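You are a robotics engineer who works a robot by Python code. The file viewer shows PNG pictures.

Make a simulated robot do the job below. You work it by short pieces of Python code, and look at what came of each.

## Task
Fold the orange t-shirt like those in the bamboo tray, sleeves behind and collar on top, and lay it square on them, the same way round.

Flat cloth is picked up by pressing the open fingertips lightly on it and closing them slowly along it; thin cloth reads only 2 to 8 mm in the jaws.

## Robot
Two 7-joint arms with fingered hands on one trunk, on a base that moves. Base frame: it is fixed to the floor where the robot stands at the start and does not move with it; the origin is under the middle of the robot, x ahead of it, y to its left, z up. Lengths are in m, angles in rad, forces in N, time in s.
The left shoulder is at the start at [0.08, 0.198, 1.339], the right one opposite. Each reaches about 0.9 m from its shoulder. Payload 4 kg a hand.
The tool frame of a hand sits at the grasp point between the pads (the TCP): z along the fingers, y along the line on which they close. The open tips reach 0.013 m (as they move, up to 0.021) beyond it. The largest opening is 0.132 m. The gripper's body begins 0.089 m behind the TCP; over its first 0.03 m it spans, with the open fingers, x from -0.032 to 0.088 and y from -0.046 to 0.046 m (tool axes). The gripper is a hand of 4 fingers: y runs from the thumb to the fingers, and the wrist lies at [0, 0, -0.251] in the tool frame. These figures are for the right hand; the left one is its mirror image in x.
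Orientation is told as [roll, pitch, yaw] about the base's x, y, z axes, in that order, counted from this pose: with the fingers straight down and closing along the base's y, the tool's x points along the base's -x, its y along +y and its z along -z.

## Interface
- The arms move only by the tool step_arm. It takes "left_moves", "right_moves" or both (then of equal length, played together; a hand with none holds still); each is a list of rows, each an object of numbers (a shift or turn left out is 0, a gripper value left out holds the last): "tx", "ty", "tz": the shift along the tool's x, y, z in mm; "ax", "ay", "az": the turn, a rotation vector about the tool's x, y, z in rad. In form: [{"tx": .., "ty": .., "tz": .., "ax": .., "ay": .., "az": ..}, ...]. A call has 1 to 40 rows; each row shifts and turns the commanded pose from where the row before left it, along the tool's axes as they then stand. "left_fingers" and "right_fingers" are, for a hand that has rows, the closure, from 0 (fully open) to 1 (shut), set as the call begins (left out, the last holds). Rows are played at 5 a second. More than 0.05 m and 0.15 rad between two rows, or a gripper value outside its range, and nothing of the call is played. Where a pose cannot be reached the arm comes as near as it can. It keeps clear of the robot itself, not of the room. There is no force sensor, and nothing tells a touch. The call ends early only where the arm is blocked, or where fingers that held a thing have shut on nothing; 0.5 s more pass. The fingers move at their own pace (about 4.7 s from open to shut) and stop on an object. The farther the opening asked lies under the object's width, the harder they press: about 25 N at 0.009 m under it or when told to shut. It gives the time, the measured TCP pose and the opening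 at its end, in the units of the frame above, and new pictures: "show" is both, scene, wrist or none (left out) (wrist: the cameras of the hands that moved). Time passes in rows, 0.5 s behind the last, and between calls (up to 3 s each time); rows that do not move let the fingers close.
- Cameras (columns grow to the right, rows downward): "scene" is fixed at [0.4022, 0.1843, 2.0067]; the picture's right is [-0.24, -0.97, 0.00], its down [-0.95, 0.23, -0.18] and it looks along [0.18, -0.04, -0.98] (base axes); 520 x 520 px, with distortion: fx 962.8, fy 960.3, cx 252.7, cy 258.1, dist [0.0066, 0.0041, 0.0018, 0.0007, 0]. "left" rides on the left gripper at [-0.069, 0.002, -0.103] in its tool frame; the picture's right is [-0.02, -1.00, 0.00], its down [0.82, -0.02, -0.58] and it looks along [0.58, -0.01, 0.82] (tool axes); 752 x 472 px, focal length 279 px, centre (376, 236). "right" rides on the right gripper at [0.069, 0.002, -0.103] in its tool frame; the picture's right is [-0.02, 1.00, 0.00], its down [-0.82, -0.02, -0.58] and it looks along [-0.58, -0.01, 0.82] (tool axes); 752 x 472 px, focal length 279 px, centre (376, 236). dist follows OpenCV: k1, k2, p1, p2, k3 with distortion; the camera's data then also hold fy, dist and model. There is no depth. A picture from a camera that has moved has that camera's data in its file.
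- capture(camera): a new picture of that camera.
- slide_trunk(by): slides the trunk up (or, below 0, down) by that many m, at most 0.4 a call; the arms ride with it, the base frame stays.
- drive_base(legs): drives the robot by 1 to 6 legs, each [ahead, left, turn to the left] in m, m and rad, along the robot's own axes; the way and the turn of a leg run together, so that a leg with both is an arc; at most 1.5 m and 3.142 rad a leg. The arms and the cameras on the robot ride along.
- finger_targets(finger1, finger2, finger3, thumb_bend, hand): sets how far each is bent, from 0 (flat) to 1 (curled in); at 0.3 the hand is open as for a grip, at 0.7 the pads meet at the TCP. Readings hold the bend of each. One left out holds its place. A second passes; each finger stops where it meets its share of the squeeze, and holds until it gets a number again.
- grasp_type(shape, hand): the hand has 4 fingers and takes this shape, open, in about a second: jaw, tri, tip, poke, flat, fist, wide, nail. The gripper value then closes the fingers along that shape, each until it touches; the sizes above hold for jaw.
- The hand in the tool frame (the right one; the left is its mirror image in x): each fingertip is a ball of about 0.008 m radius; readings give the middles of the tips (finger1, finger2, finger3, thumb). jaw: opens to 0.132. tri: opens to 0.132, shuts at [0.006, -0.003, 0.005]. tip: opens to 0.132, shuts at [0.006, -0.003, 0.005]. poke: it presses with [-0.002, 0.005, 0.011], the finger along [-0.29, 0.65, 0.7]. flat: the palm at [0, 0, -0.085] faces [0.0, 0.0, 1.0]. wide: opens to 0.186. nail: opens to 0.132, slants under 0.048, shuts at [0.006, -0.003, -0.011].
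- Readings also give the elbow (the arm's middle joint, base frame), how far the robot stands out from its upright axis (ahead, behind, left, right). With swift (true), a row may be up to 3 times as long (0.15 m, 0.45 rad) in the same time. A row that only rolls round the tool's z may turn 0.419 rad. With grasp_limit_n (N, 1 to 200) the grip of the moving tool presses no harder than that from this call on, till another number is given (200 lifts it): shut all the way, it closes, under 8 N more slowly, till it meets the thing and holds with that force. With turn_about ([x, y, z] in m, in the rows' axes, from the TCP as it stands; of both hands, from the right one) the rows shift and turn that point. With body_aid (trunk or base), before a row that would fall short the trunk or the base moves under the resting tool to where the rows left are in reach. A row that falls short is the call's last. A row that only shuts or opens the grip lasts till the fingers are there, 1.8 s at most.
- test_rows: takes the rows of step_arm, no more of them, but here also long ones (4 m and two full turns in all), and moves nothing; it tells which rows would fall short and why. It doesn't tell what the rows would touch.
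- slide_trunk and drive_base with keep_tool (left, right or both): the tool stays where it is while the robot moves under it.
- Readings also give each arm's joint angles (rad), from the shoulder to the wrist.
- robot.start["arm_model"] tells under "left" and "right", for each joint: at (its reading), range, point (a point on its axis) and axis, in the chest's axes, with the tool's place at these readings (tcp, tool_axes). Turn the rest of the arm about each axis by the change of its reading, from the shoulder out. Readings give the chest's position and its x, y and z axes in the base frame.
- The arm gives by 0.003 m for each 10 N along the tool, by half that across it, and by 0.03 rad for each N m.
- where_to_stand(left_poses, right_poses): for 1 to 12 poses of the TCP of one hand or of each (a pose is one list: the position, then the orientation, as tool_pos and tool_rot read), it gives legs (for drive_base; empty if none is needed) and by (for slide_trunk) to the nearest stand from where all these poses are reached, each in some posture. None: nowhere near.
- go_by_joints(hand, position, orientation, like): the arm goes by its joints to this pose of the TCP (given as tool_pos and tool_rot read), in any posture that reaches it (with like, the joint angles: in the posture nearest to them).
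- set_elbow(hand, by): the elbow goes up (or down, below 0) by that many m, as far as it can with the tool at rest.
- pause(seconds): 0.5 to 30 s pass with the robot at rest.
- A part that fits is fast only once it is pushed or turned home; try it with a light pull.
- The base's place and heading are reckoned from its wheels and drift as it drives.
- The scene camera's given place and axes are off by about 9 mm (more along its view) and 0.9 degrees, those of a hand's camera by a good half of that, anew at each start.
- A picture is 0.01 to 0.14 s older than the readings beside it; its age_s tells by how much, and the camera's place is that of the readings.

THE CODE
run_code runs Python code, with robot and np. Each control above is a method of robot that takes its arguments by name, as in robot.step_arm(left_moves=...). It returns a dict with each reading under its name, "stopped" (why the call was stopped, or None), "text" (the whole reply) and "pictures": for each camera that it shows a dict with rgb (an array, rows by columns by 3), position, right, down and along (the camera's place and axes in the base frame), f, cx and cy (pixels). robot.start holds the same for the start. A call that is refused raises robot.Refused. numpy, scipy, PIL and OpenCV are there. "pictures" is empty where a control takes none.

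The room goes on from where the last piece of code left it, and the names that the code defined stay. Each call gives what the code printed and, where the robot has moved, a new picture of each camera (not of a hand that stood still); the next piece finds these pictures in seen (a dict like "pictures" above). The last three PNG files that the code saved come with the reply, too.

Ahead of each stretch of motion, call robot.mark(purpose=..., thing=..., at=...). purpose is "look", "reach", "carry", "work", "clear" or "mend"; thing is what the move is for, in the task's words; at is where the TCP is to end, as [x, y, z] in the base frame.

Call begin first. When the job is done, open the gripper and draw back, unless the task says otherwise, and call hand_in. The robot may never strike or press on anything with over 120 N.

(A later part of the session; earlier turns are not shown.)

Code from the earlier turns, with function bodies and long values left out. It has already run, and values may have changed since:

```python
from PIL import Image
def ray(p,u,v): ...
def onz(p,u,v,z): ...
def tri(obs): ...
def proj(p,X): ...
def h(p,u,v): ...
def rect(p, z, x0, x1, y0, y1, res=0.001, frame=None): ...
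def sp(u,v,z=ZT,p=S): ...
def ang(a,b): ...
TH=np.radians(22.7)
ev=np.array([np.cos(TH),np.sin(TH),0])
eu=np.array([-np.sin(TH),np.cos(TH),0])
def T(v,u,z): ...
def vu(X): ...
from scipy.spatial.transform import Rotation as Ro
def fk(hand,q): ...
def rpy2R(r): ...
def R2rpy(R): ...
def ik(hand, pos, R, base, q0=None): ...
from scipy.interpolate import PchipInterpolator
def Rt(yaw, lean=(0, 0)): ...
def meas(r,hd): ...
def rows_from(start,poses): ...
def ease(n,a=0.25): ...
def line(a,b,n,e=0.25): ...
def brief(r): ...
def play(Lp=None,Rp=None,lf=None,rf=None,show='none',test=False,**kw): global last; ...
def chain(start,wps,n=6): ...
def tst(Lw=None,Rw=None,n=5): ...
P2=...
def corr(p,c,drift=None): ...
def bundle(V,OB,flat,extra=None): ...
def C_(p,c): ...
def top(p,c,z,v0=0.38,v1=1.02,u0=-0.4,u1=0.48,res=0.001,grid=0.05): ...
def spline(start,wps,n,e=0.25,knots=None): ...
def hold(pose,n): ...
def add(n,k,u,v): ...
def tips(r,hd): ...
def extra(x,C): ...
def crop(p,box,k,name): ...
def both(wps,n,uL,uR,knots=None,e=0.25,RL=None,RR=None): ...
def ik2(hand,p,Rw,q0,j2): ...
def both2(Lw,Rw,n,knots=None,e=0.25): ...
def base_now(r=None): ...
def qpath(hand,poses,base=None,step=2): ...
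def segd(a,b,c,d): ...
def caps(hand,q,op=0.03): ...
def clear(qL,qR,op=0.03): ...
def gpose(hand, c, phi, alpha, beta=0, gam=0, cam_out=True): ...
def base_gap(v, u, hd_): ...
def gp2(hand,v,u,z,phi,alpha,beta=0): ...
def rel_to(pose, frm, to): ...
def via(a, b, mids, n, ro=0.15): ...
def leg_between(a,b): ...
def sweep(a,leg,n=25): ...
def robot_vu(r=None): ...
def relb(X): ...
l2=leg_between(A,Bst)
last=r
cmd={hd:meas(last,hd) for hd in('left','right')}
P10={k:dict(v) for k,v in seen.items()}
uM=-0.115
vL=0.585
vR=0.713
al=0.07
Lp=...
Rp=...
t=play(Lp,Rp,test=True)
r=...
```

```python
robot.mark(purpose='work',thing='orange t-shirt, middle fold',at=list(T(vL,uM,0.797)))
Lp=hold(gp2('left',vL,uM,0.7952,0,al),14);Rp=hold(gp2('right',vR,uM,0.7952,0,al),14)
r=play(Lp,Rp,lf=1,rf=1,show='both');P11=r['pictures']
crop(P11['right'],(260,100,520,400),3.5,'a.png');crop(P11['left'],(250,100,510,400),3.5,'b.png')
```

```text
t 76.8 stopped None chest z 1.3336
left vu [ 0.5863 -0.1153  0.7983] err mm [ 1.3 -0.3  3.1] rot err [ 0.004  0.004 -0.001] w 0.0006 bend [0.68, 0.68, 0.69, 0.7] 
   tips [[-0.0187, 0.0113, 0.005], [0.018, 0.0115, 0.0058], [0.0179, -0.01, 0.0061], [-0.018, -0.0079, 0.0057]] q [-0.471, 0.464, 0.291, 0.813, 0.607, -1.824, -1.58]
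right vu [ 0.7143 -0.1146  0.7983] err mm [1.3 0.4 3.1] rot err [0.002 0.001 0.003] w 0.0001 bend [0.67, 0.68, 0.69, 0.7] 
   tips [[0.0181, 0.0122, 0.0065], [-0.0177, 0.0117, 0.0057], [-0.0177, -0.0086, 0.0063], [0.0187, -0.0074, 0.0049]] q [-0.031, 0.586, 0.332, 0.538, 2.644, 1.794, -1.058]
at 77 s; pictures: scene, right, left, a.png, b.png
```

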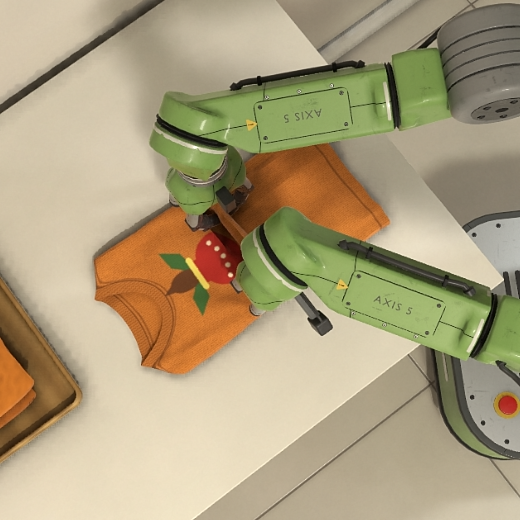

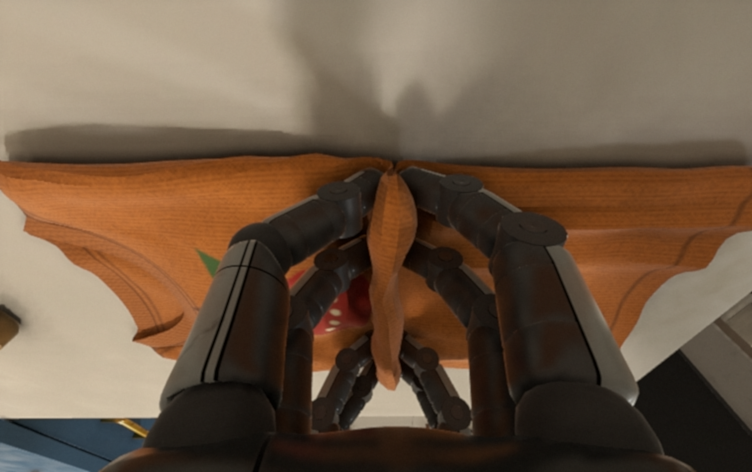

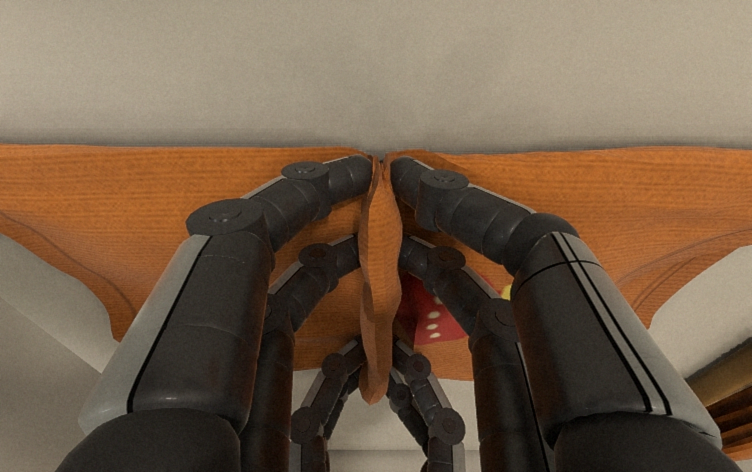

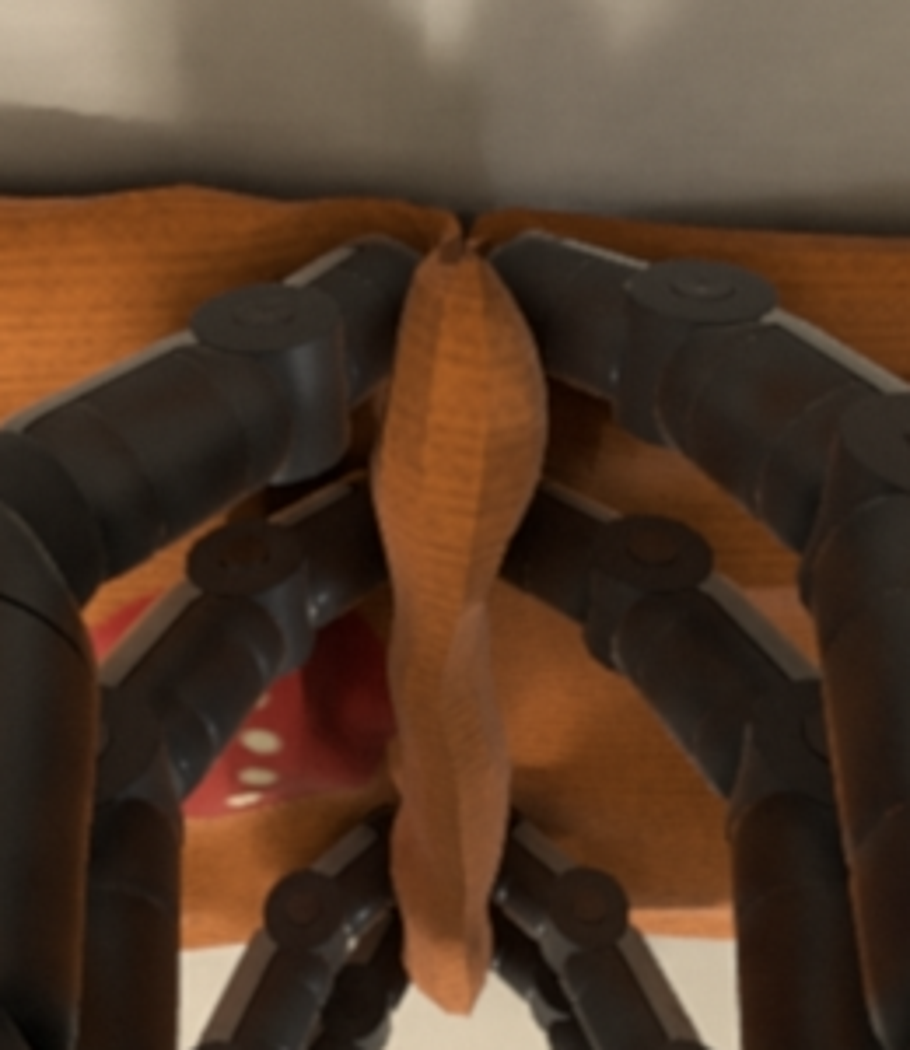

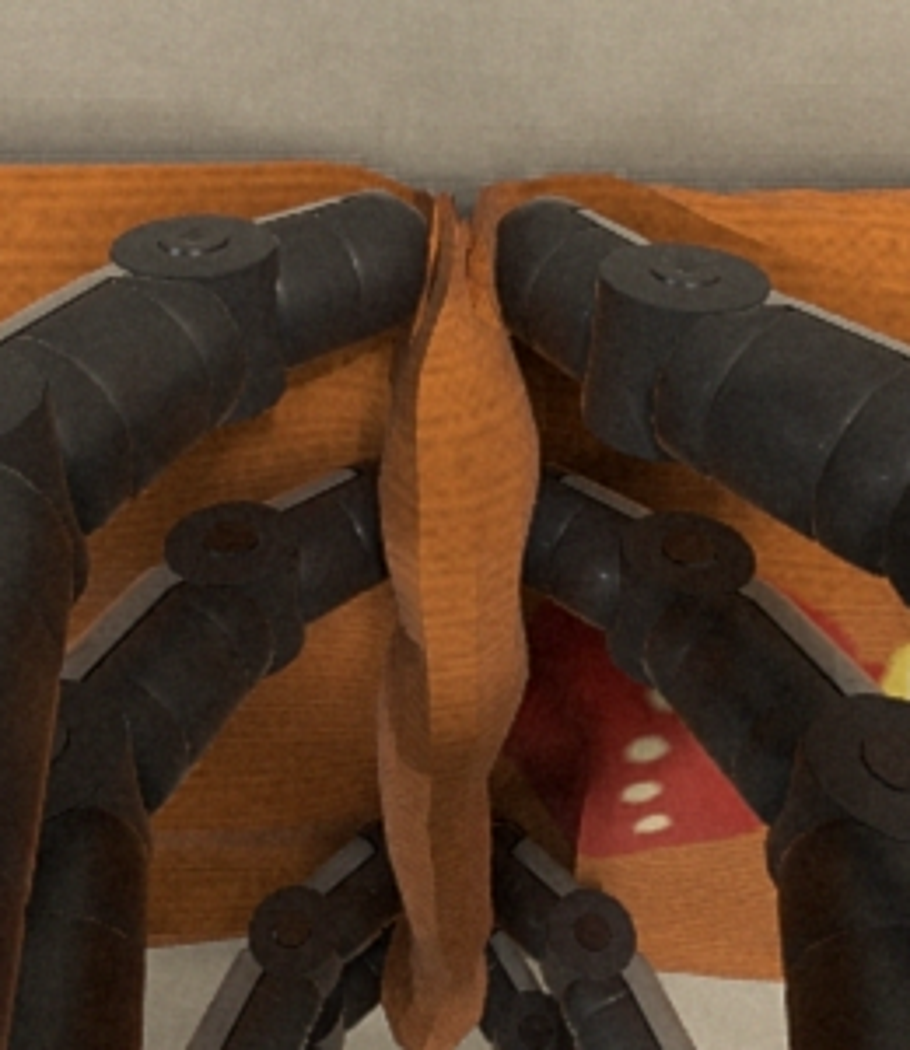

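```python
def ridge(v,u,z,phi,beta,alpha=al,half=(vR-vL)/2):
    d=Ro.from_euler('z',phi).as_matrix()@ev*half;c=T(v,u,z)
    out=[]
    for hd,sg in(('left',-1),('right',1)):
        R=gp2(hd,0,0,0,phi,alpha,beta)[1];out.append((c+sg*d,R))
    return out
def rpath(wps,n,knots=None,e=0.25):
    # wps: (v,u,z,phi,beta), first is the present one
    Wq=np.array(wps,float)
    if knots is None:
        d=np.linalg.norm(np.diff(Wq,axis=0)*[1,1,1,0.1,0.05],axis=1);k=np.r_[0,np.cumsum(d)]/d.sum()
    else:k=np.array(knots,float)/knots[-1]
    f=PchipInterpolator(k,Wq);Ps=[ridge(*f(min(t,1))) for t in ease(n,e)]
    return [p[0] for p in Ps],[p[1] for p in Ps]
def check(Lp,Rp,B=None,step=4,q0=None):
    ql,qr=q0 or(np.array(last['left_joint angles']),np.array(last['right_joint angles']));B=B or base_now()
    for i,(a,b_) in enumerate(zip(Lp,Rp)):
        ql,el=ik('left',*a,B,ql);qr,er=ik('right',*b_,B,qr)
        if i%step==0 or i==len(Lp)-1:print(i,ql.round(2),round(el,3),qr.round(2),round(er,3),clear(ql,qr,0.005)[0])
    return ql,qr
vM=(vL+vR)/2
W0=(vM,uM,0.7952,0,0);W1=(vM,uM,1.05,0,-0.22)
Lp,Rp=rpath([W0,(vM,uM,0.90,0,-0.03),W1],22)
check(Lp,Rp);t=play(Lp,Rp,test=True)
if 'every row' in t['text']:
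    robot.mark(purpose='carry',thing='orange t-shirt',at=list(Lp[-1][0]))
    r=play(Lp,Rp,show='both');P12=r['pictures']
    crop(P12['right'],(260,20,520,400),2.7,'a.png');crop(P12['left'],(250,20,510,400),2.7,'b.png')
```

```text
0 [-0.46  0.46  0.29  0.81  0.61 -1.83 -1.58] 0.0 [-0.04  0.6   0.32  0.53  2.65  1.79 -1.05] 0.0 (np.float64(0.032), 'wrist', 'fore')
4 [-0.46  0.42  0.36  0.91  0.69 -2.   -1.49] 0.0 [-0.04  0.52  0.44  0.62  2.56  1.96 -1.13] 0.0 (np.float64(0.031), 'wrist', 'fore')
8 [-0.47  0.38  0.49  0.98  0.8  -2.21 -1.36] 0.0 [-0.03  0.45  0.6   0.7   2.45  2.18 -1.24] 0.0 (np.float64(0.032), 'wrist', 'fore')
12 [-0.49  0.35  0.63  1.    0.89 -2.41 -1.22] 0.0 [-0.02  0.39  0.77  0.72  2.37  2.34 -1.34] 0.0 (np.float64(0.032), 'wrist', 'fore')
16 [-0.52  0.33  0.78  0.99  0.95 -2.58 -1.1 ] 0.0 [-0.01  0.33  0.93  0.75  2.32  2.47 -1.43] 0.0 (np.float64(0.033), 'wrist', 'fore')
20 [-0.55  0.32  0.88  0.98  0.97 -2.69 -1.02] 0.0 [ 0.01  0.3   1.03  0.78  2.3   2.54 -1.48] 0.0 (np.float64(0.033), 'wrist', 'wrist')
21 [-0.55  0.32  0.88  0.98  0.97 -2.7  -1.02] 0.0 [ 0.01  0.3   1.03  0.78  2.3   2.55 -1.48] 0.0 (np.float64(0.033), 'wrist', 'wrist')
every row is in reach
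left fingertips at the last pose, as now bent (base frame): [[0.572, 0.104, 1.041], [0.606, 0.117, 1.043], [0.598, 0.136, 1.049], [0.566, 0.12, 1.046]]
right fingertips at the last pose, as now bent (base frame): [[0.723, 0.166, 1.042], [0.69, 0.152, 1.043], [0.682, 0.17, 1.048], [0.717, 0.182, 1.046]]
t 82.5 stopped None chest z 1.337
left vu [ 0.5861 -0.116   1.0505] err mm [ 1.1 -1.   0.5] rot err [-0.002 -0.001  0.003] w 0.0003 bend [0.68, 0.69, 0.69, 0.7] 
   tips [[-0.0183, 0.011, 0.0054], [0.0181, 0.0103, 0.005], [0.0179, -0.01, 0.0061], [-0.0187, -0.0072, 0.006]] q [-0.562, 0.293, 0.949, 0.922, 0.923, -2.641, -1.051]
right vu [ 0.7141 -0.1159  1.0499] err mm [ 1.1 -0.9 -0.1] rot err [-0.001  0.005 -0.   ] w 0.0 bend [0.68, 0.69, 0.69, 0.7] 
   tips [[0.0188, 0.0118, 0.005], [-0.0179, 0.0103, 0.0048], [-0.0177, -0.0086, 0.0063], [0.0186, -0.0057, 0.0051]] q [0.021, 0.265, 1.087, 0.747, 2.332, 2.519, -1.464]
at 83 s; pictures: scene, right, left, a.png, b.png
```

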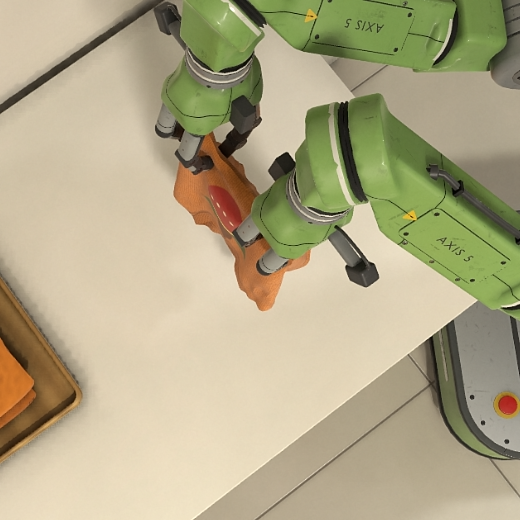

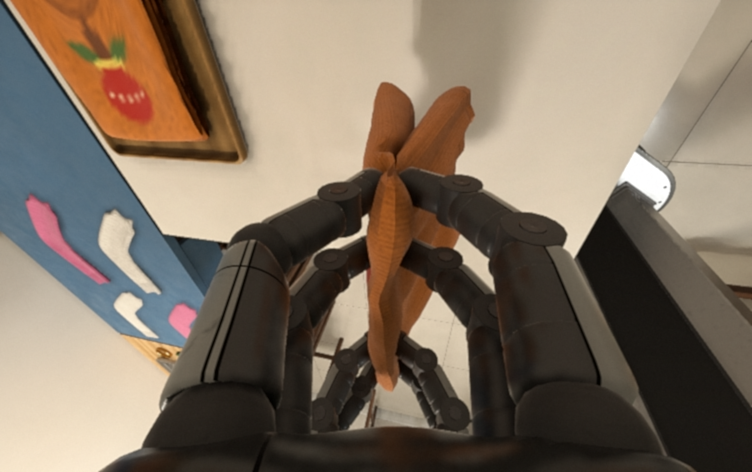

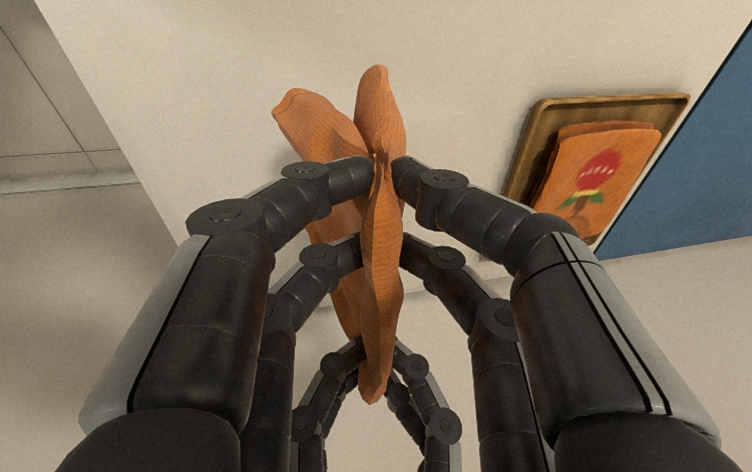

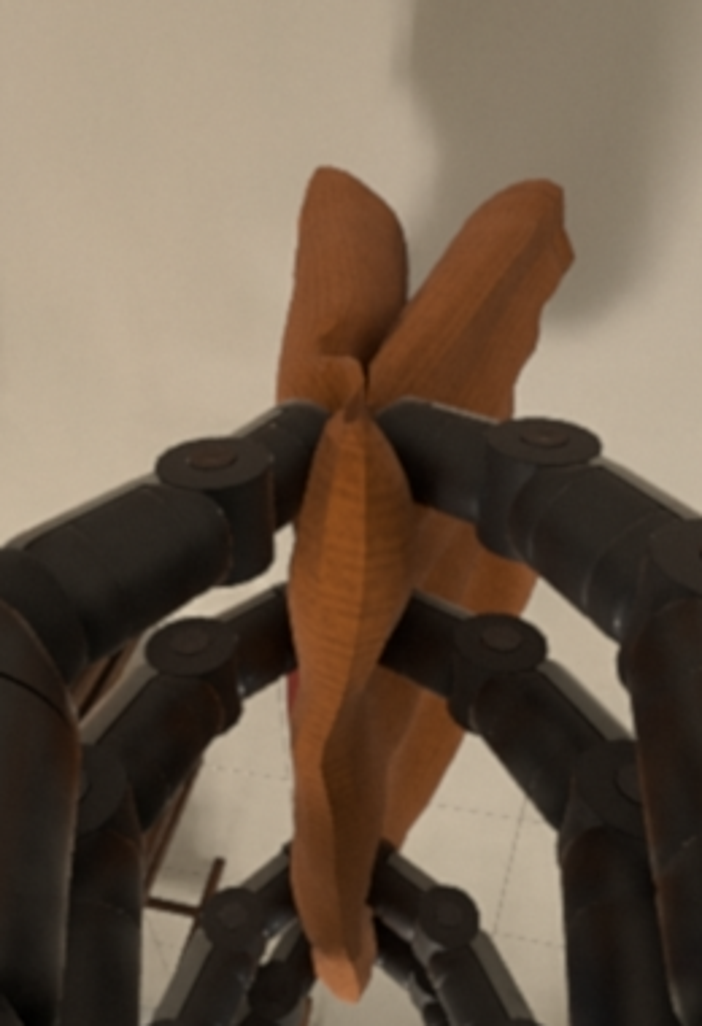

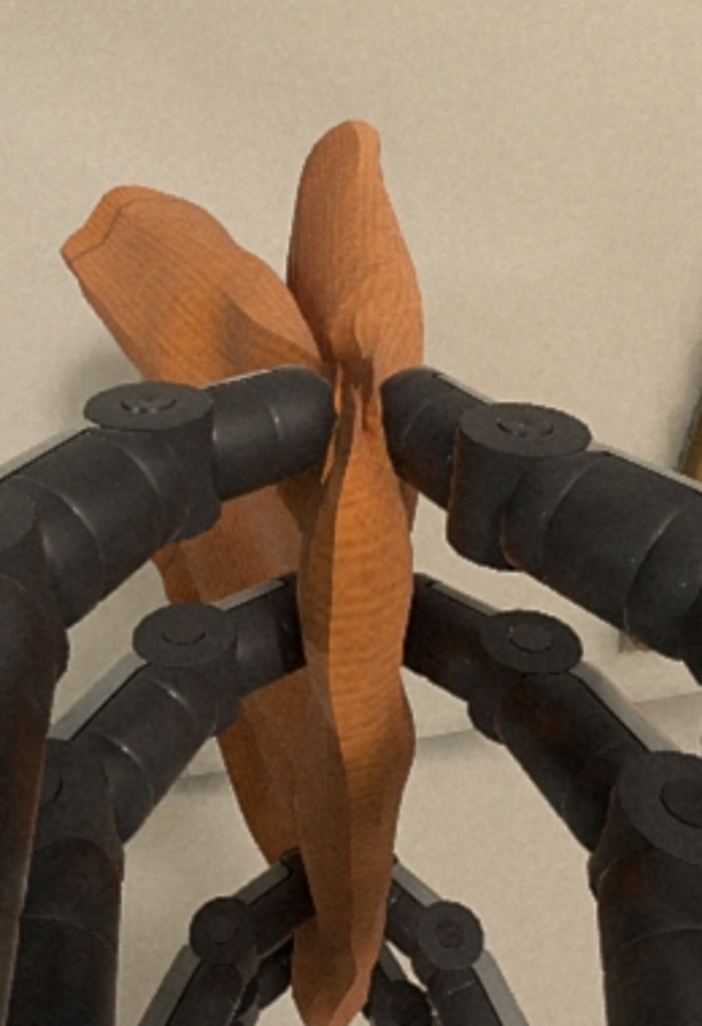

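```python
pS=C_(P12['scene'],'scene');pR=C_(P12['right'],'right');pL=C_(P12['left'],'left')
def at_dist(p,uv,c,Ld,axis):
    o,d=ray(p,*uv);ts=np.linspace(0.12,0.45,400);X=o+ts[:,None]*d;D=X-c;D=D-np.outer(D@axis,axis)
    ok=X[:,2]<c[2];i=np.argmin(np.where(ok,abs(np.linalg.norm(D,axis=1)-Ld),9));return X[i]
c=T(vM,uM,1.045)
for n,p,uv,Ld in[('L shoulder',pL,(381,66),0.165),('L hem',pL,(294,89),0.172),('L hem2',pL,(273,113),0.172),('R shoulder',pR,(381,83),0.165),('R hem',pR,(464,87),0.172),('R hem2',pR,(473,115),0.172)]:
    X=at_dist(p,uv,c,Ld,ev);print(n,vu(X),proj(pS,X)[0].round(0))
crop(P12['scene'],(150,110,350,330),5,'a.png')
A=robot_vu();Cst=(0.20,0.07,np.radians(5));print(A,base_gap(*Cst))
res=[]
for v in np.arange(0.04,0.2,0.01):
  for u in np.arange(-0.4,0.0,0.02):
    for hg in np.radians(np.arange(0,50,5)):
        Wp=(v,u,hg);l1=leg_between(A,Wp);l2=leg_between(Wp,Cst)
        g=min(base_gap(*p) for p in sweep(A,l1,12)[2:]+sweep(Wp,l2,12))
        if g>=0.04: res.append((np.hypot(*l1[:2])+np.hypot(*l2[:2])+0.2*(abs(l1[2])+abs(l2[2])),g,Wp,l1,l2))
res.sort(key=lambda x:x[0])
for x in res[:8]:print(np.round(x[0],3),np.round(x[1],3),np.round(x[2],3),np.round(x[3],3),np.round(x[4],3))
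```

```text
L shoulder [ 0.5536 -0.0802  0.8836] [[265. 312.]]
L hem [ 0.5706 -0.1516  0.8773] [[304. 265.]]
L hem2 [ 0.5873 -0.1711  0.8828] [[309. 244.]]
R shoulder [ 0.7379 -0.0785  0.8839] [[171. 191.]]
R hem [ 0.7345 -0.1483  0.8766] [[219. 161.]]
R hem2 [ 0.713  -0.1596  0.8786] [[237. 169.]]
(np.float64(0.2622573651246903), np.float64(-0.5751596686467636), np.float64(1.0478102597972871)) 0.06324067191029795
0.922 0.04 [ 0.08  -0.3    0.175] [ 0.009  0.341 -0.873] [ 0.167  0.351 -0.087]
0.923 0.042 [ 0.08  -0.28   0.087] [ 0.005  0.361 -0.961] [0.15  0.338 0.   ]
0.924 0.042 [ 0.08  -0.32   0.175] [-0.003  0.324 -0.873] [ 0.17   0.371 -0.087]
0.924 0.043 [ 0.08  -0.3    0.087] [-0.006  0.343 -0.961] [0.152 0.358 0.   ]
0.926 0.042 [ 0.08  -0.32   0.087] [-0.017  0.326 -0.961] [0.154 0.378 0.   ]
0.927 0.04 [ 0.08  -0.34   0.175] [-0.015  0.307 -0.873] [ 0.173  0.391 -0.087]
0.931 0.041 [ 0.07  -0.26   0.087] [ 0.008  0.384 -0.961] [0.158 0.317 0.   ]
0.931 0.042 [ 0.07  -0.3    0.175] [ 0.     0.347 -0.873] [ 0.177  0.35  -0.087]
at 83 s; pictures: a.png
```

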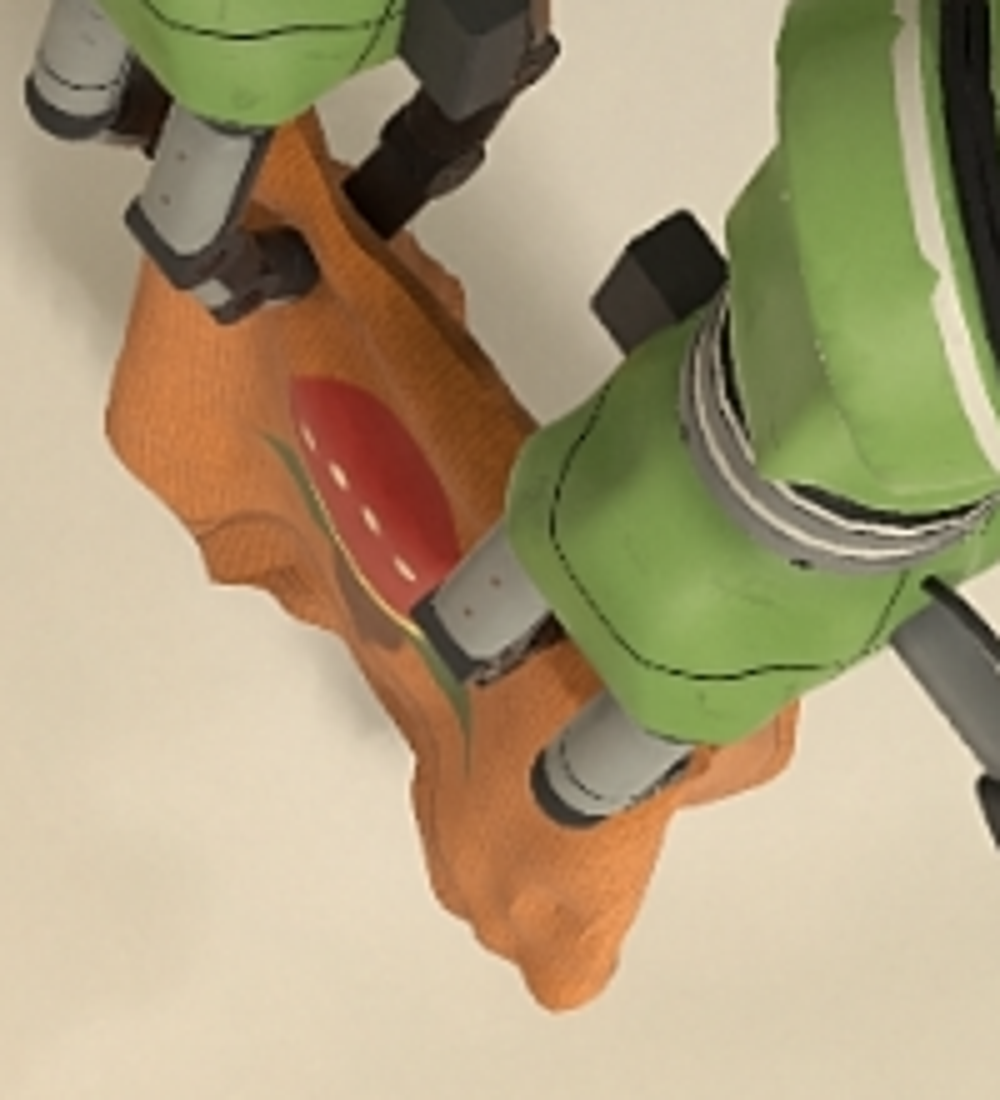

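```python
uS=0.281;ph=-np.pi/2
for Cst in[(0.20,0.07,np.radians(5)),(0.22,0.07,np.radians(10))]:
    bn=base_now();Cabs=(Cst[0],Cst[1],TH+Cst[2])
    cC=vu(rel_to((T(vM,uM,1.05),np.eye(3)),bn,Cabs)[0]);phC=Cabs[2]-bn[2];print(Cst,cC,phC,base_gap(*Cst))
    wps=[(cC[0],cC[1],1.05,phC,-0.22),(0.905,uS,1.05,ph,-0.6),(0.89,uS,0.995,ph,-0.6),(0.82,uS,0.97,ph,-0.6),(0.74,uS,0.895,ph,-0.5),(0.685,uS,0.85,ph,-0.45),(0.65,uS,0.85,ph,-0.25)]
    Lp,Rp=rpath(wps,30,e=0);check(Lp,Rp,B=Cabs+(1.337,),step=3)
```

```text
(0.2, 0.07, np.float64(0.08726646259971647)) [0.7911 0.016  1.05  ] -0.9605437971975707 0.06324067191029795
0 [-0.48  0.3   0.86  1.03  0.86 -2.58 -1.27] 0.0 [-0.05  0.31  0.98  0.82  2.4   2.41 -1.25] 0.0 (np.float64(0.033), 'wrist', 'wrist')
3 [-0.26  0.36  0.65  1.23  0.74 -2.34 -1.85] 0.0 [-0.22  0.39  0.83  0.88  2.5   2.1  -0.73] 0.0 (np.float64(0.033), 'wrist', 'wrist')
6 [-0.09  0.42  0.53  1.27  0.72 -2.12 -2.27] 0.0 [-0.36  0.47  0.75  0.82  2.48  1.87 -0.34] 0.0 (np.float64(0.033), 'wrist', 'wrist')
9 [ 0.03  0.47  0.46  1.25  0.76 -1.98 -2.55] 0.0 [-0.46  0.56  0.7   0.7   2.42  1.71 -0.07] 0.0 (np.float64(0.033), 'wrist', 'wrist')
12 [ 0.09  0.5   0.43  1.23  0.79 -1.92 -2.66] 0.0 [-0.51  0.61  0.67  0.64  2.38  1.65  0.06] 0.0 (np.float64(0.033), 'wrist', 'wrist')
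15 [ 0.09  0.41  0.4   1.26  0.73 -1.8  -2.74] 0.0 [-0.52  0.53  0.63  0.68  2.4   1.56  0.13] 0.0 (np.float64(0.033), 'wrist', 'wrist')
18 [ 0.12  0.23  0.39  1.49  0.77 -1.86 -2.73] 0.0 [-0.59  0.29  0.75  0.84  2.35  1.63  0.15] 0.0 (np.float64(0.033), 'wrist', 'wrist')
21 [ 0.14  0.08  0.35  1.66  0.79 -1.88 -2.74] 0.0 [-0.65  0.13  0.78  0.97  2.32  1.67  0.19] 0.0 (np.float64(0.033), 'wrist', 'wrist')
24 [ 0.16 -0.02  0.31  1.72  0.78 -1.86 -2.77] 0.0 [-0.69  0.04  0.74  1.03  2.34  1.68  0.24] 0.0 (np.float64(0.033), 'wrist', 'wrist')
27 [ 0.19 -0.14  0.26  1.79  0.75 -1.79 -2.85] 0.0 [-0.76 -0.05  0.71  1.09  2.35  1.66  0.33] 0.0 (np.float64(0.033), 'wrist', 'wrist')
29 [ 0.18 -0.14  0.33  1.77  0.88 -2.14 -2.64] 0.0 [-0.74 -0.05  0.76  1.07  2.4   1.89  0.2 ] 0.0 (np.float64(0.033), 'wrist', 'wrist')
(0.22, 0.07, np.float64(0.17453292519943295)) [0.8136 0.0678 1.05  ] -0.8732773345978542 0.05185341762515108
0 [-0.49  0.31  0.85  1.03  0.85 -2.57 -1.29] 0.0 [-0.04  0.29  0.99  0.83  2.4   2.41 -1.24] 0.0 (np.float64(0.033), 'wrist', 'wrist')
3 [-0.29  0.37  0.64  1.22  0.72 -2.29 -1.92] 0.0 [-0.19  0.32  0.89  0.91  2.48  2.1  -0.69] 0.0 (np.float64(0.033), 'wrist', 'wrist')
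6 [-0.13  0.42  0.52  1.26  0.72 -2.07 -2.35] 0.0 [-0.33  0.35  0.86  0.86  2.43  1.89 -0.29] 0.0 (np.float64(0.033), 'wrist', 'wrist')
9 [-0.03  0.47  0.46  1.24  0.77 -1.95 -2.6 ] 0.0 [-0.43  0.4   0.83  0.78  2.35  1.78 -0.04] 0.0 (np.float64(0.033), 'wrist', 'wrist')
12 [-0.01  0.47  0.44  1.24  0.78 -1.91 -2.67] 0.0 [-0.45  0.41  0.81  0.76  2.33  1.74  0.03] 0.0 (np.float64(0.033), 'wrist', 'wrist')
15 [ 0.    0.34  0.41  1.32  0.73 -1.8  -2.74] 0.0 [-0.48  0.29  0.79  0.83  2.35  1.65  0.11] 0.0 (np.float64(0.033), 'wrist', 'wrist')
18 [ 0.03  0.16  0.39  1.57  0.78 -1.88 -2.72] 0.0 [-0.56  0.06  0.88  1.    2.28  1.72  0.14] 0.0 (np.float64(0.033), 'wrist', 'wrist')
21 [ 0.05  0.04  0.35  1.68  0.78 -1.88 -2.74] 0.0 [-0.61 -0.04  0.85  1.09  2.28  1.74  0.19] 0.0 (np.float64(0.033), 'wrist', 'wrist')
24 [ 0.06 -0.06  0.31  1.74  0.77 -1.85 -2.77] 0.0 [-0.66 -0.12  0.81  1.13  2.3   1.73  0.26] 0.0 (np.float64(0.033), 'wrist', 'wrist')
27 [ 0.09 -0.16  0.27  1.8   0.74 -1.79 -2.84] 0.0 [-0.73 -0.19  0.77  1.18  2.31  1.71  0.36] 0.0 (np.float64(0.033), 'wrist', 'wrist')
29 [ 0.08 -0.16  0.34  1.77  0.87 -2.14 -2.63] 0.0 [-0.71 -0.19  0.83  1.15  2.37  1.93  0.23] 0.0 (np.float64(0.033), 'wrist', 'wrist')
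at 83 s; pictures: none, as the robot has not moved
```

```python
Cst=(0.20,0.075,np.radians(5));Wp=(0.078,-0.30,np.radians(10))
l1=leg_between(A,Wp);l2=leg_between(Wp,Cst)
print(min(base_gap(*p) for p in sweep(A,l1,12)[2:]+sweep(Wp,l2,12)))
robot.mark(purpose='carry',thing='orange t-shirt',at=list(T(0.905,0.345,1.05)))
bB=robot_vu()
r=robot.drive_base(legs=[l1,l2]);last=r
print(r['stopped'],r['clock'],robot_vu(),[vu(meas(r,hd)[0]) for hd in cmd],r['left_grip_width'],r['right_grip_width'])
bC=robot_vu()
for hd in cmd: cmd[hd]=rel_to(cmd[hd],(bB[0],bB[1],bB[2]+TH),(bC[0],bC[1],bC[2]+TH))
brief(r)
```

```text
0.0404518053295278
None 88.1 (np.float64(0.19844458441064275), np.float64(0.0867379208771301), np.float64(0.08181025979728718)) [array([0.7573, 0.0796, 1.0504]), array([ 0.8298, -0.0261,  1.0496])] 0.0003 0.0
t 88.1 stopped None chest z 1.337
left vu [0.7573 0.0796 1.0504] err mm [-3.2 -3.3  0.4] rot err [-0.004  0.003 -0.005] w 0.0003 bend [0.68, 0.69, 0.69, 0.7] 
   tips [[-0.0183, 0.011, 0.0054], [0.0181, 0.0103, 0.005], [0.0179, -0.01, 0.0061], [-0.0201, -0.0071, 0.0045]] q [-0.562, 0.291, 0.951, 0.922, 0.925, -2.642, -1.054]
right vu [ 0.8298 -0.0261  1.0496] err mm [-3.5 -3.7 -0.4] rot err [ 0.001  0.003 -0.   ] w 0.0 bend [0.68, 0.69, 0.69, 0.7] 
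   tips [[0.0188, 0.0118, 0.005], [-0.0179, 0.0103, 0.0048], [-0.0177, -0.0086, 0.0063], [0.0171, -0.0058, 0.0045]] q [0.019, 0.265, 1.087, 0.745, 2.332, 2.519, -1.468]
at 88 s; pictures: scene, right, left
```

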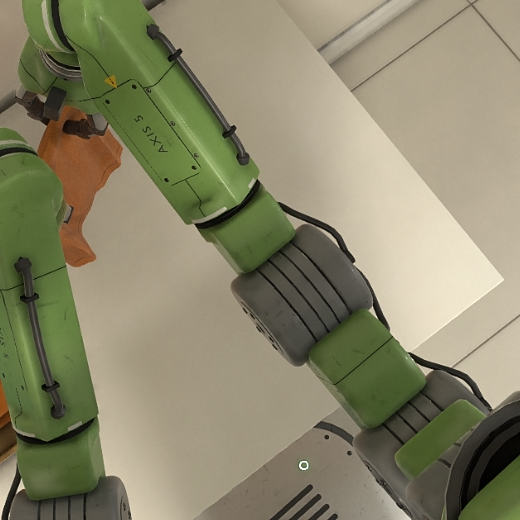

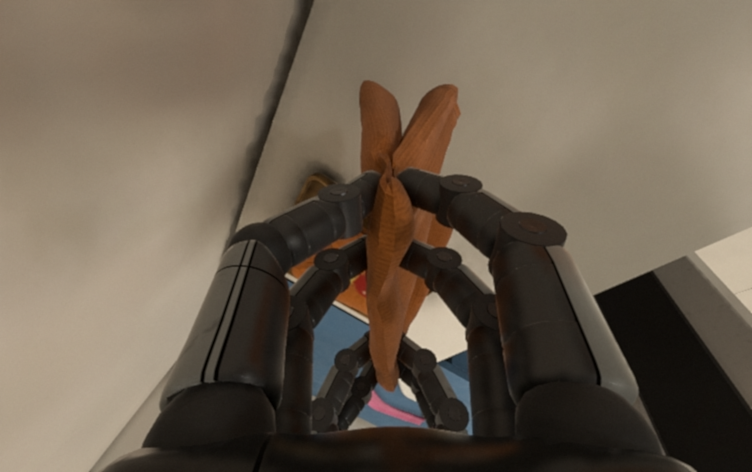

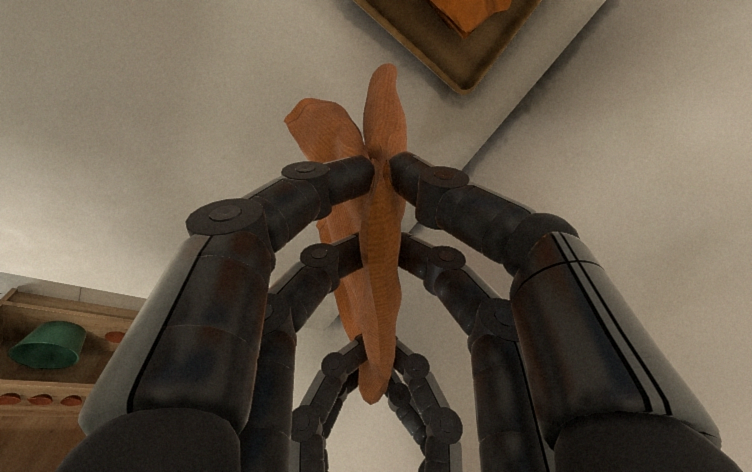

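```python
P13={k:dict(v) for k,v in seen.items()}
dE=np.mean([meas(last,hd)[0]-cmd[hd][0] for hd in cmd],axis=0)
for hd in cmd: cmd[hd]=(cmd[hd][0]+dE,cmd[hd][1])
kw=dict(v0=0.76,v1=1.02,u0=0.08,u1=0.34,res=0.0004,grid=0.02)
a=top(P13['left'],'left',0.797,**kw);b=top(P2['left'],'left',0.797,**kw)
im=Image.new('RGB',(a.width*2,a.height));im.paste(a,(0,0));im.paste(b,(a.width,0));im.save('a.png')
top(P12['left'],'left',0.819,0.58,0.96,0.1,0.46,0.0005,0.02).save('b.png')
top(P2['left'],'left',0.819,0.58,0.96,0.1,0.46,0.0005,0.02).save('c.png')
```

```text
at 88 s; pictures: a.png, b.png, c.png
```

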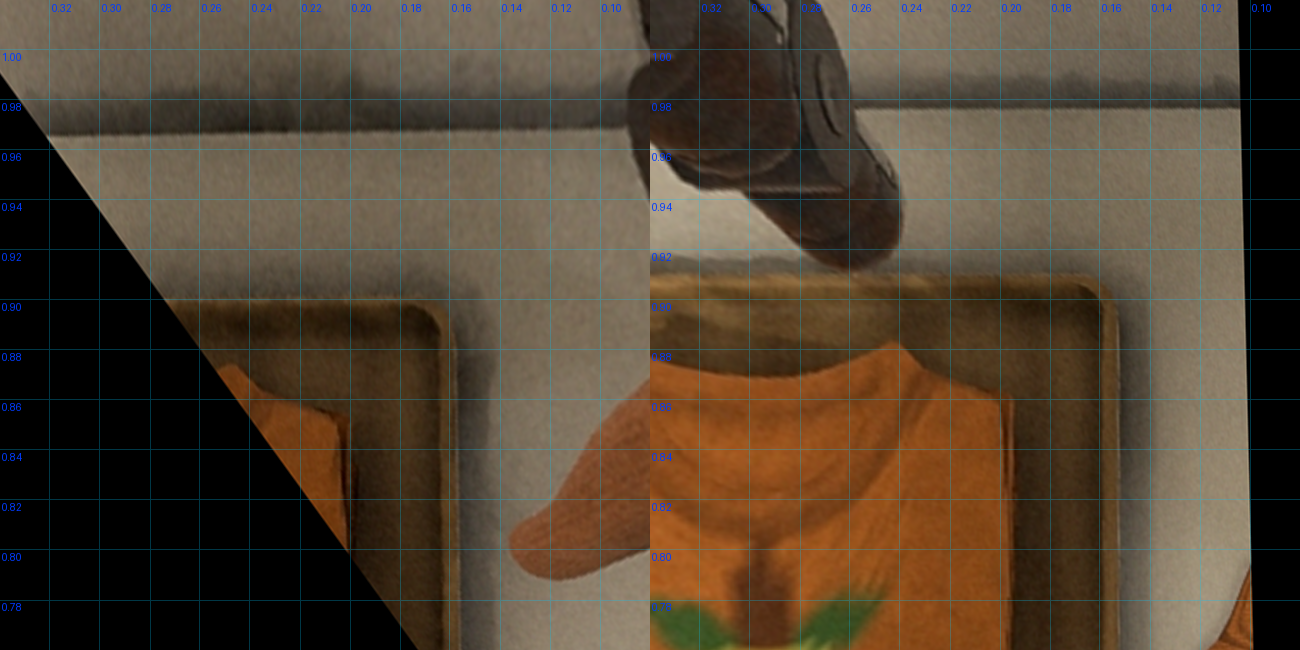

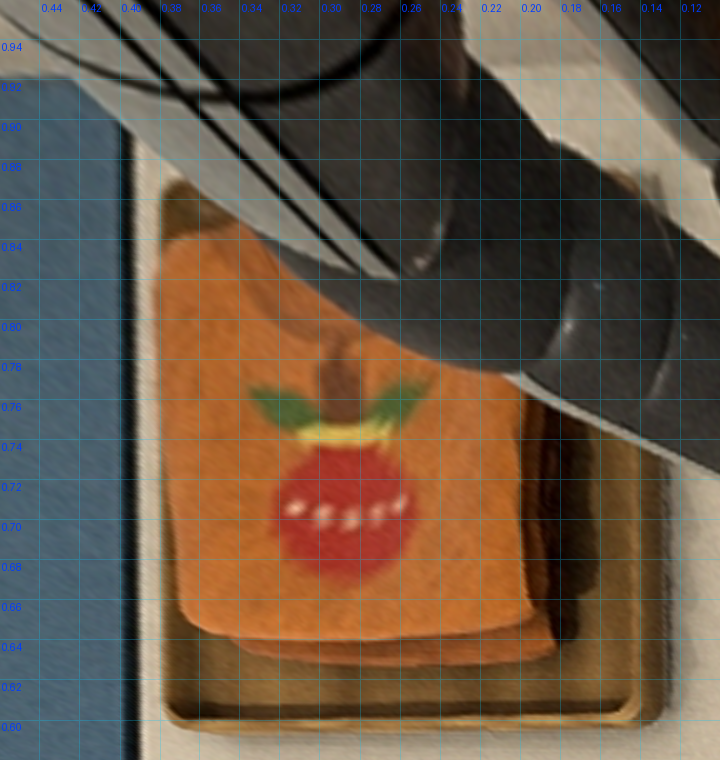

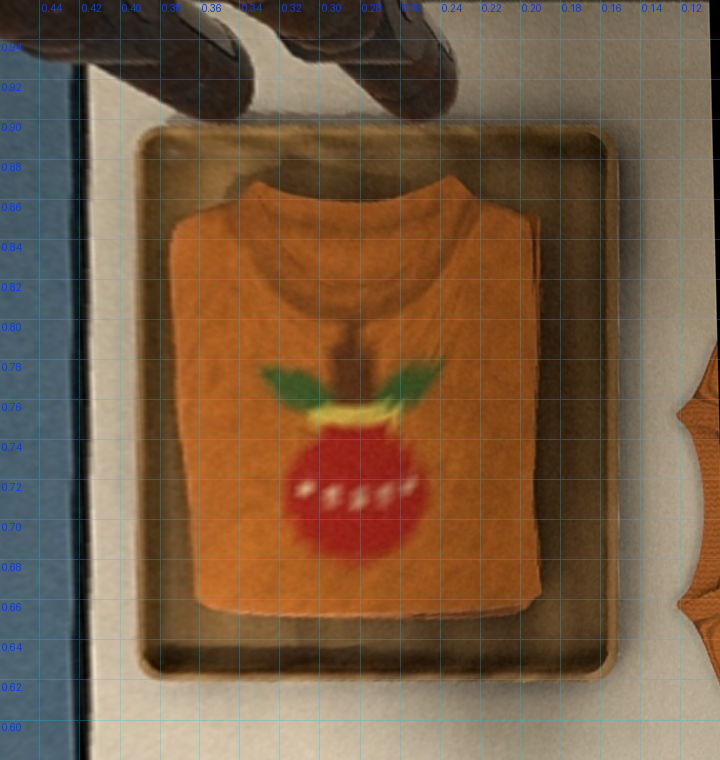

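```python
def ridge_now():
    a,b_=vu(cmd['left'][0]),vu(cmd['right'][0]);c=(a+b_)/2;d=b_-a
    return c[0],c[1],c[2],np.arctan2(d[1],d[0])
rn=ridge_now();print(rn)
uS=0.285;ph=-np.pi/2+0.008
W2=(0.888,uS,1.052,ph,-0.55)
Lp,Rp=rpath([rn+(-0.22,),W2],22,e=0.35)
print([np.round(v_,3) for v_ in rows_from(cmd['left'],Lp)[0].values()])
check(Lp,Rp,step=7);t=play(Lp,Rp,test=True)
if 'every row' in t['text']:
    robot.mark(purpose='carry',thing='orange t-shirt',at=list(Lp[-1][0]))
    r=play(Lp,Rp,show='both');P14=r['pictures']
    crop(P14['right'],(200,0,620,330),2.7,'a.png');crop(P14['left'],(150,0,570,330),2.7,'b.png')
```

```text
(np.float64(0.7935381754701629), np.float64(0.026740167753494963), np.float64(1.05), np.float64(-0.966))
[np.float64(-2.116), np.float64(-3.353), np.float64(0.577), np.float64(0.004), np.float64(0.002), np.float64(0.008)]
0 [-0.55  0.29  0.94  0.94  0.92 -2.63 -1.07] 0.0 [ 0.01  0.27  1.07  0.75  2.34  2.51 -1.44] 0.0 (np.float64(0.033), 'wrist', 'wrist')
7 [-0.38  0.32  0.7   1.24  0.88 -2.57 -1.48] 0.0 [-0.13  0.31  0.9   0.94  2.42  2.33 -1.02] 0.0 (np.float64(0.033), 'wrist', 'wrist')
14 [-0.1   0.46  0.36  1.47  0.84 -2.31 -2.14] 0.0 [-0.36  0.41  0.79  0.89  2.43  1.99 -0.4 ] 0.0 (np.float64(0.033), 'wrist', 'wrist')
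21 [ 0.07  0.55  0.27  1.42  0.86 -2.1  -2.53] 0.0 [-0.5   0.55  0.72  0.71  2.36  1.78 -0.03] 0.0 (np.float64(0.033), 'wrist', 'wrist')
every row is in reach
left fingertips at the last pose, as now bent (base frame): [[0.673, 0.677, 1.041], [0.687, 0.644, 1.044], [0.703, 0.651, 1.053], [0.687, 0.685, 1.051]]
right fingertips at the last pose, as now bent (base frame): [[0.734, 0.526, 1.042], [0.721, 0.559, 1.045], [0.736, 0.566, 1.054], [0.748, 0.533, 1.051]]
t 96.7 stopped None chest z 1.3331
left vu [0.8886 0.3471 1.052 ] err mm [ 1.1 -1.9  0. ] rot err [-0.001  0.005 -0.003] w 0.0003 bend [0.69, 0.7, 0.69, 0.7] 
   tips [[-0.0182, 0.0102, 0.0046], [0.0184, 0.0096, 0.0053], [0.0179, -0.01, 0.0061], [-0.0207, -0.0084, 0.0052]] q [0.065, 0.426, 0.564, 1.211, 0.829, -2.046, -2.564]
right vu [0.8883 0.2217 1.0527] err mm [-0.2  0.6  0.7] rot err [ 0.002 -0.    -0.003] w 0.0 bend [0.68, 0.69, 0.69, 0.7] 
   tips [[0.0183, 0.0116, 0.0045], [-0.0177, 0.0093, 0.005], [-0.0177, -0.0086, 0.0063], [0.0171, -0.0058, 0.0045]] q [-0.506, 0.592, 0.585, 0.864, 2.327, 1.85, -0.075]
at 97 s; pictures: scene, right, left, a.png, b.png
```

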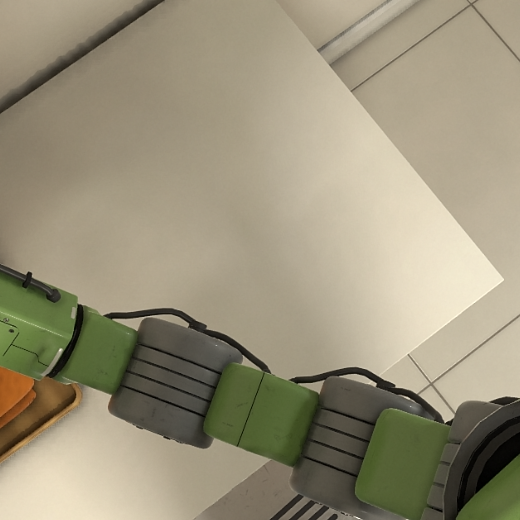

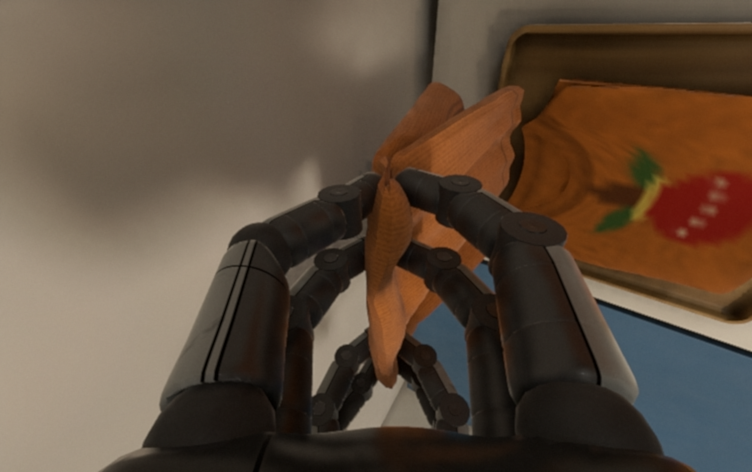

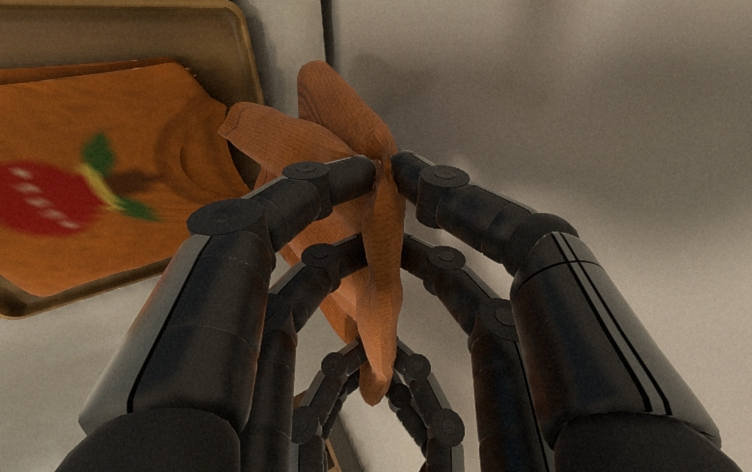

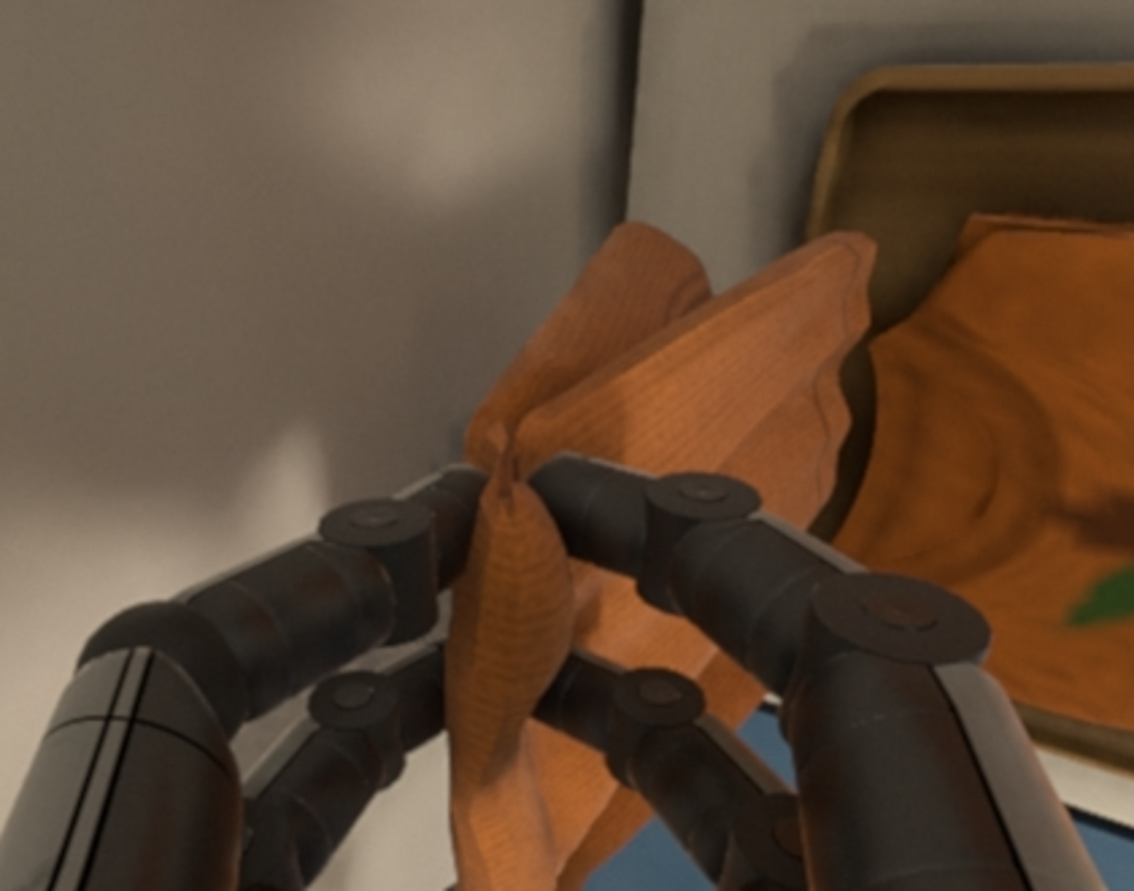

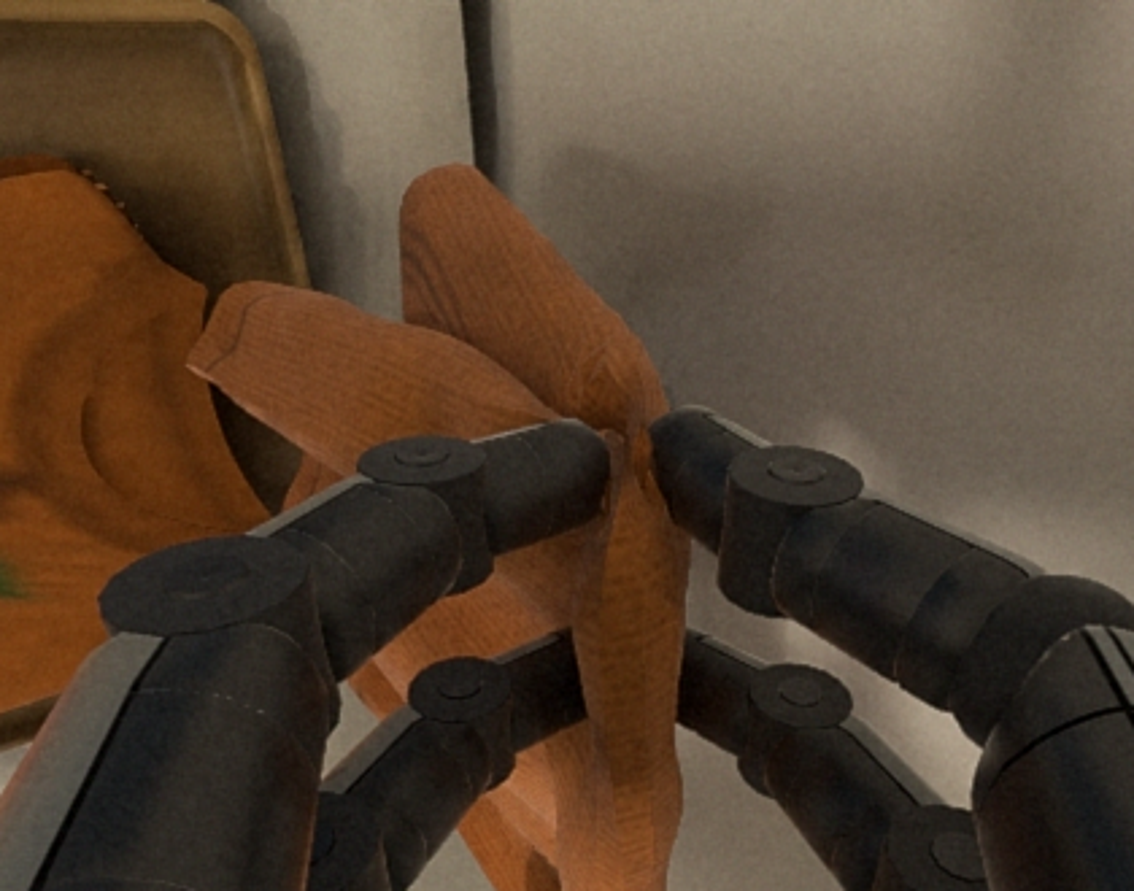

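```python
pR=C_(P14['right'],'right');pL=C_(P14['left'],'left')
c=T(0.891,uS,1.047)
for n,p,uv,Ld in[('L shoulder',pL,(315,62),0.165),('L hem',pL,(240,104),0.172),('L hem2',pL,(220,135),0.172),('R shoulder',pR,(436,83),0.165),('R hem',pR,(518,87),0.172),('R hem2',pR,(523,118),0.172),('R hem mid',pR,(515,155),0.172)]:
    print(n,vu(at_dist(p,uv,c,Ld,eu)))
for n,a,b_ in[('dot u+',(20,172),(683,235)),('dot mid',(40,201),(708,211)),('dot u-',(68,224),(722,182)),('leaf u+',(103,133),(596,231)),('leaf u-',(160,220),(638,147)),('collar u-',None,None)][:5]:
    print(n,[ (vu(x[0]),x[1]) for x in [tri([(pL,*a),(pR,*b_)])]])
a=top(P14['left'],'left',0.819,0.6,0.94,0.13,0.44,0.0005,0.02);b=top(P14['right'],'right',0.819,0.6,0.94,0.13,0.44,0.0005,0.02)
im=Image.new('RGB',(a.width*2,a.height));im.paste(a,(0,0));im.paste(b,(a.width,0));im.save('a.png')
```

```text
L shoulder [0.9286 0.3824 0.8861]
L hem [0.868  0.3558 0.8763]
L hem2 [0.8474 0.3364 0.8809]
R shoulder [0.9337 0.1977 0.8874]
R hem [0.8707 0.1973 0.8759]
R hem2 [0.8605 0.2187 0.8776]
R hem mid [0.8579 0.2493 0.8783]
dot u+ [(array([0.7071, 0.3132, 0.8277]), [0.0022, 0.0022])]
dot mid [(array([0.7038, 0.2872, 0.825 ]), [0.002, 0.002])]
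dot u- [(array([0.7086, 0.2617, 0.8235]), [0.0014, 0.0014])]
leaf u+ [(array([0.766 , 0.3333, 0.8266]), [0.002, 0.002])]
leaf u- [(array([0.7708, 0.2449, 0.8235]), [0.0012, 0.0012])]
at 97 s; pictures: a.png
```

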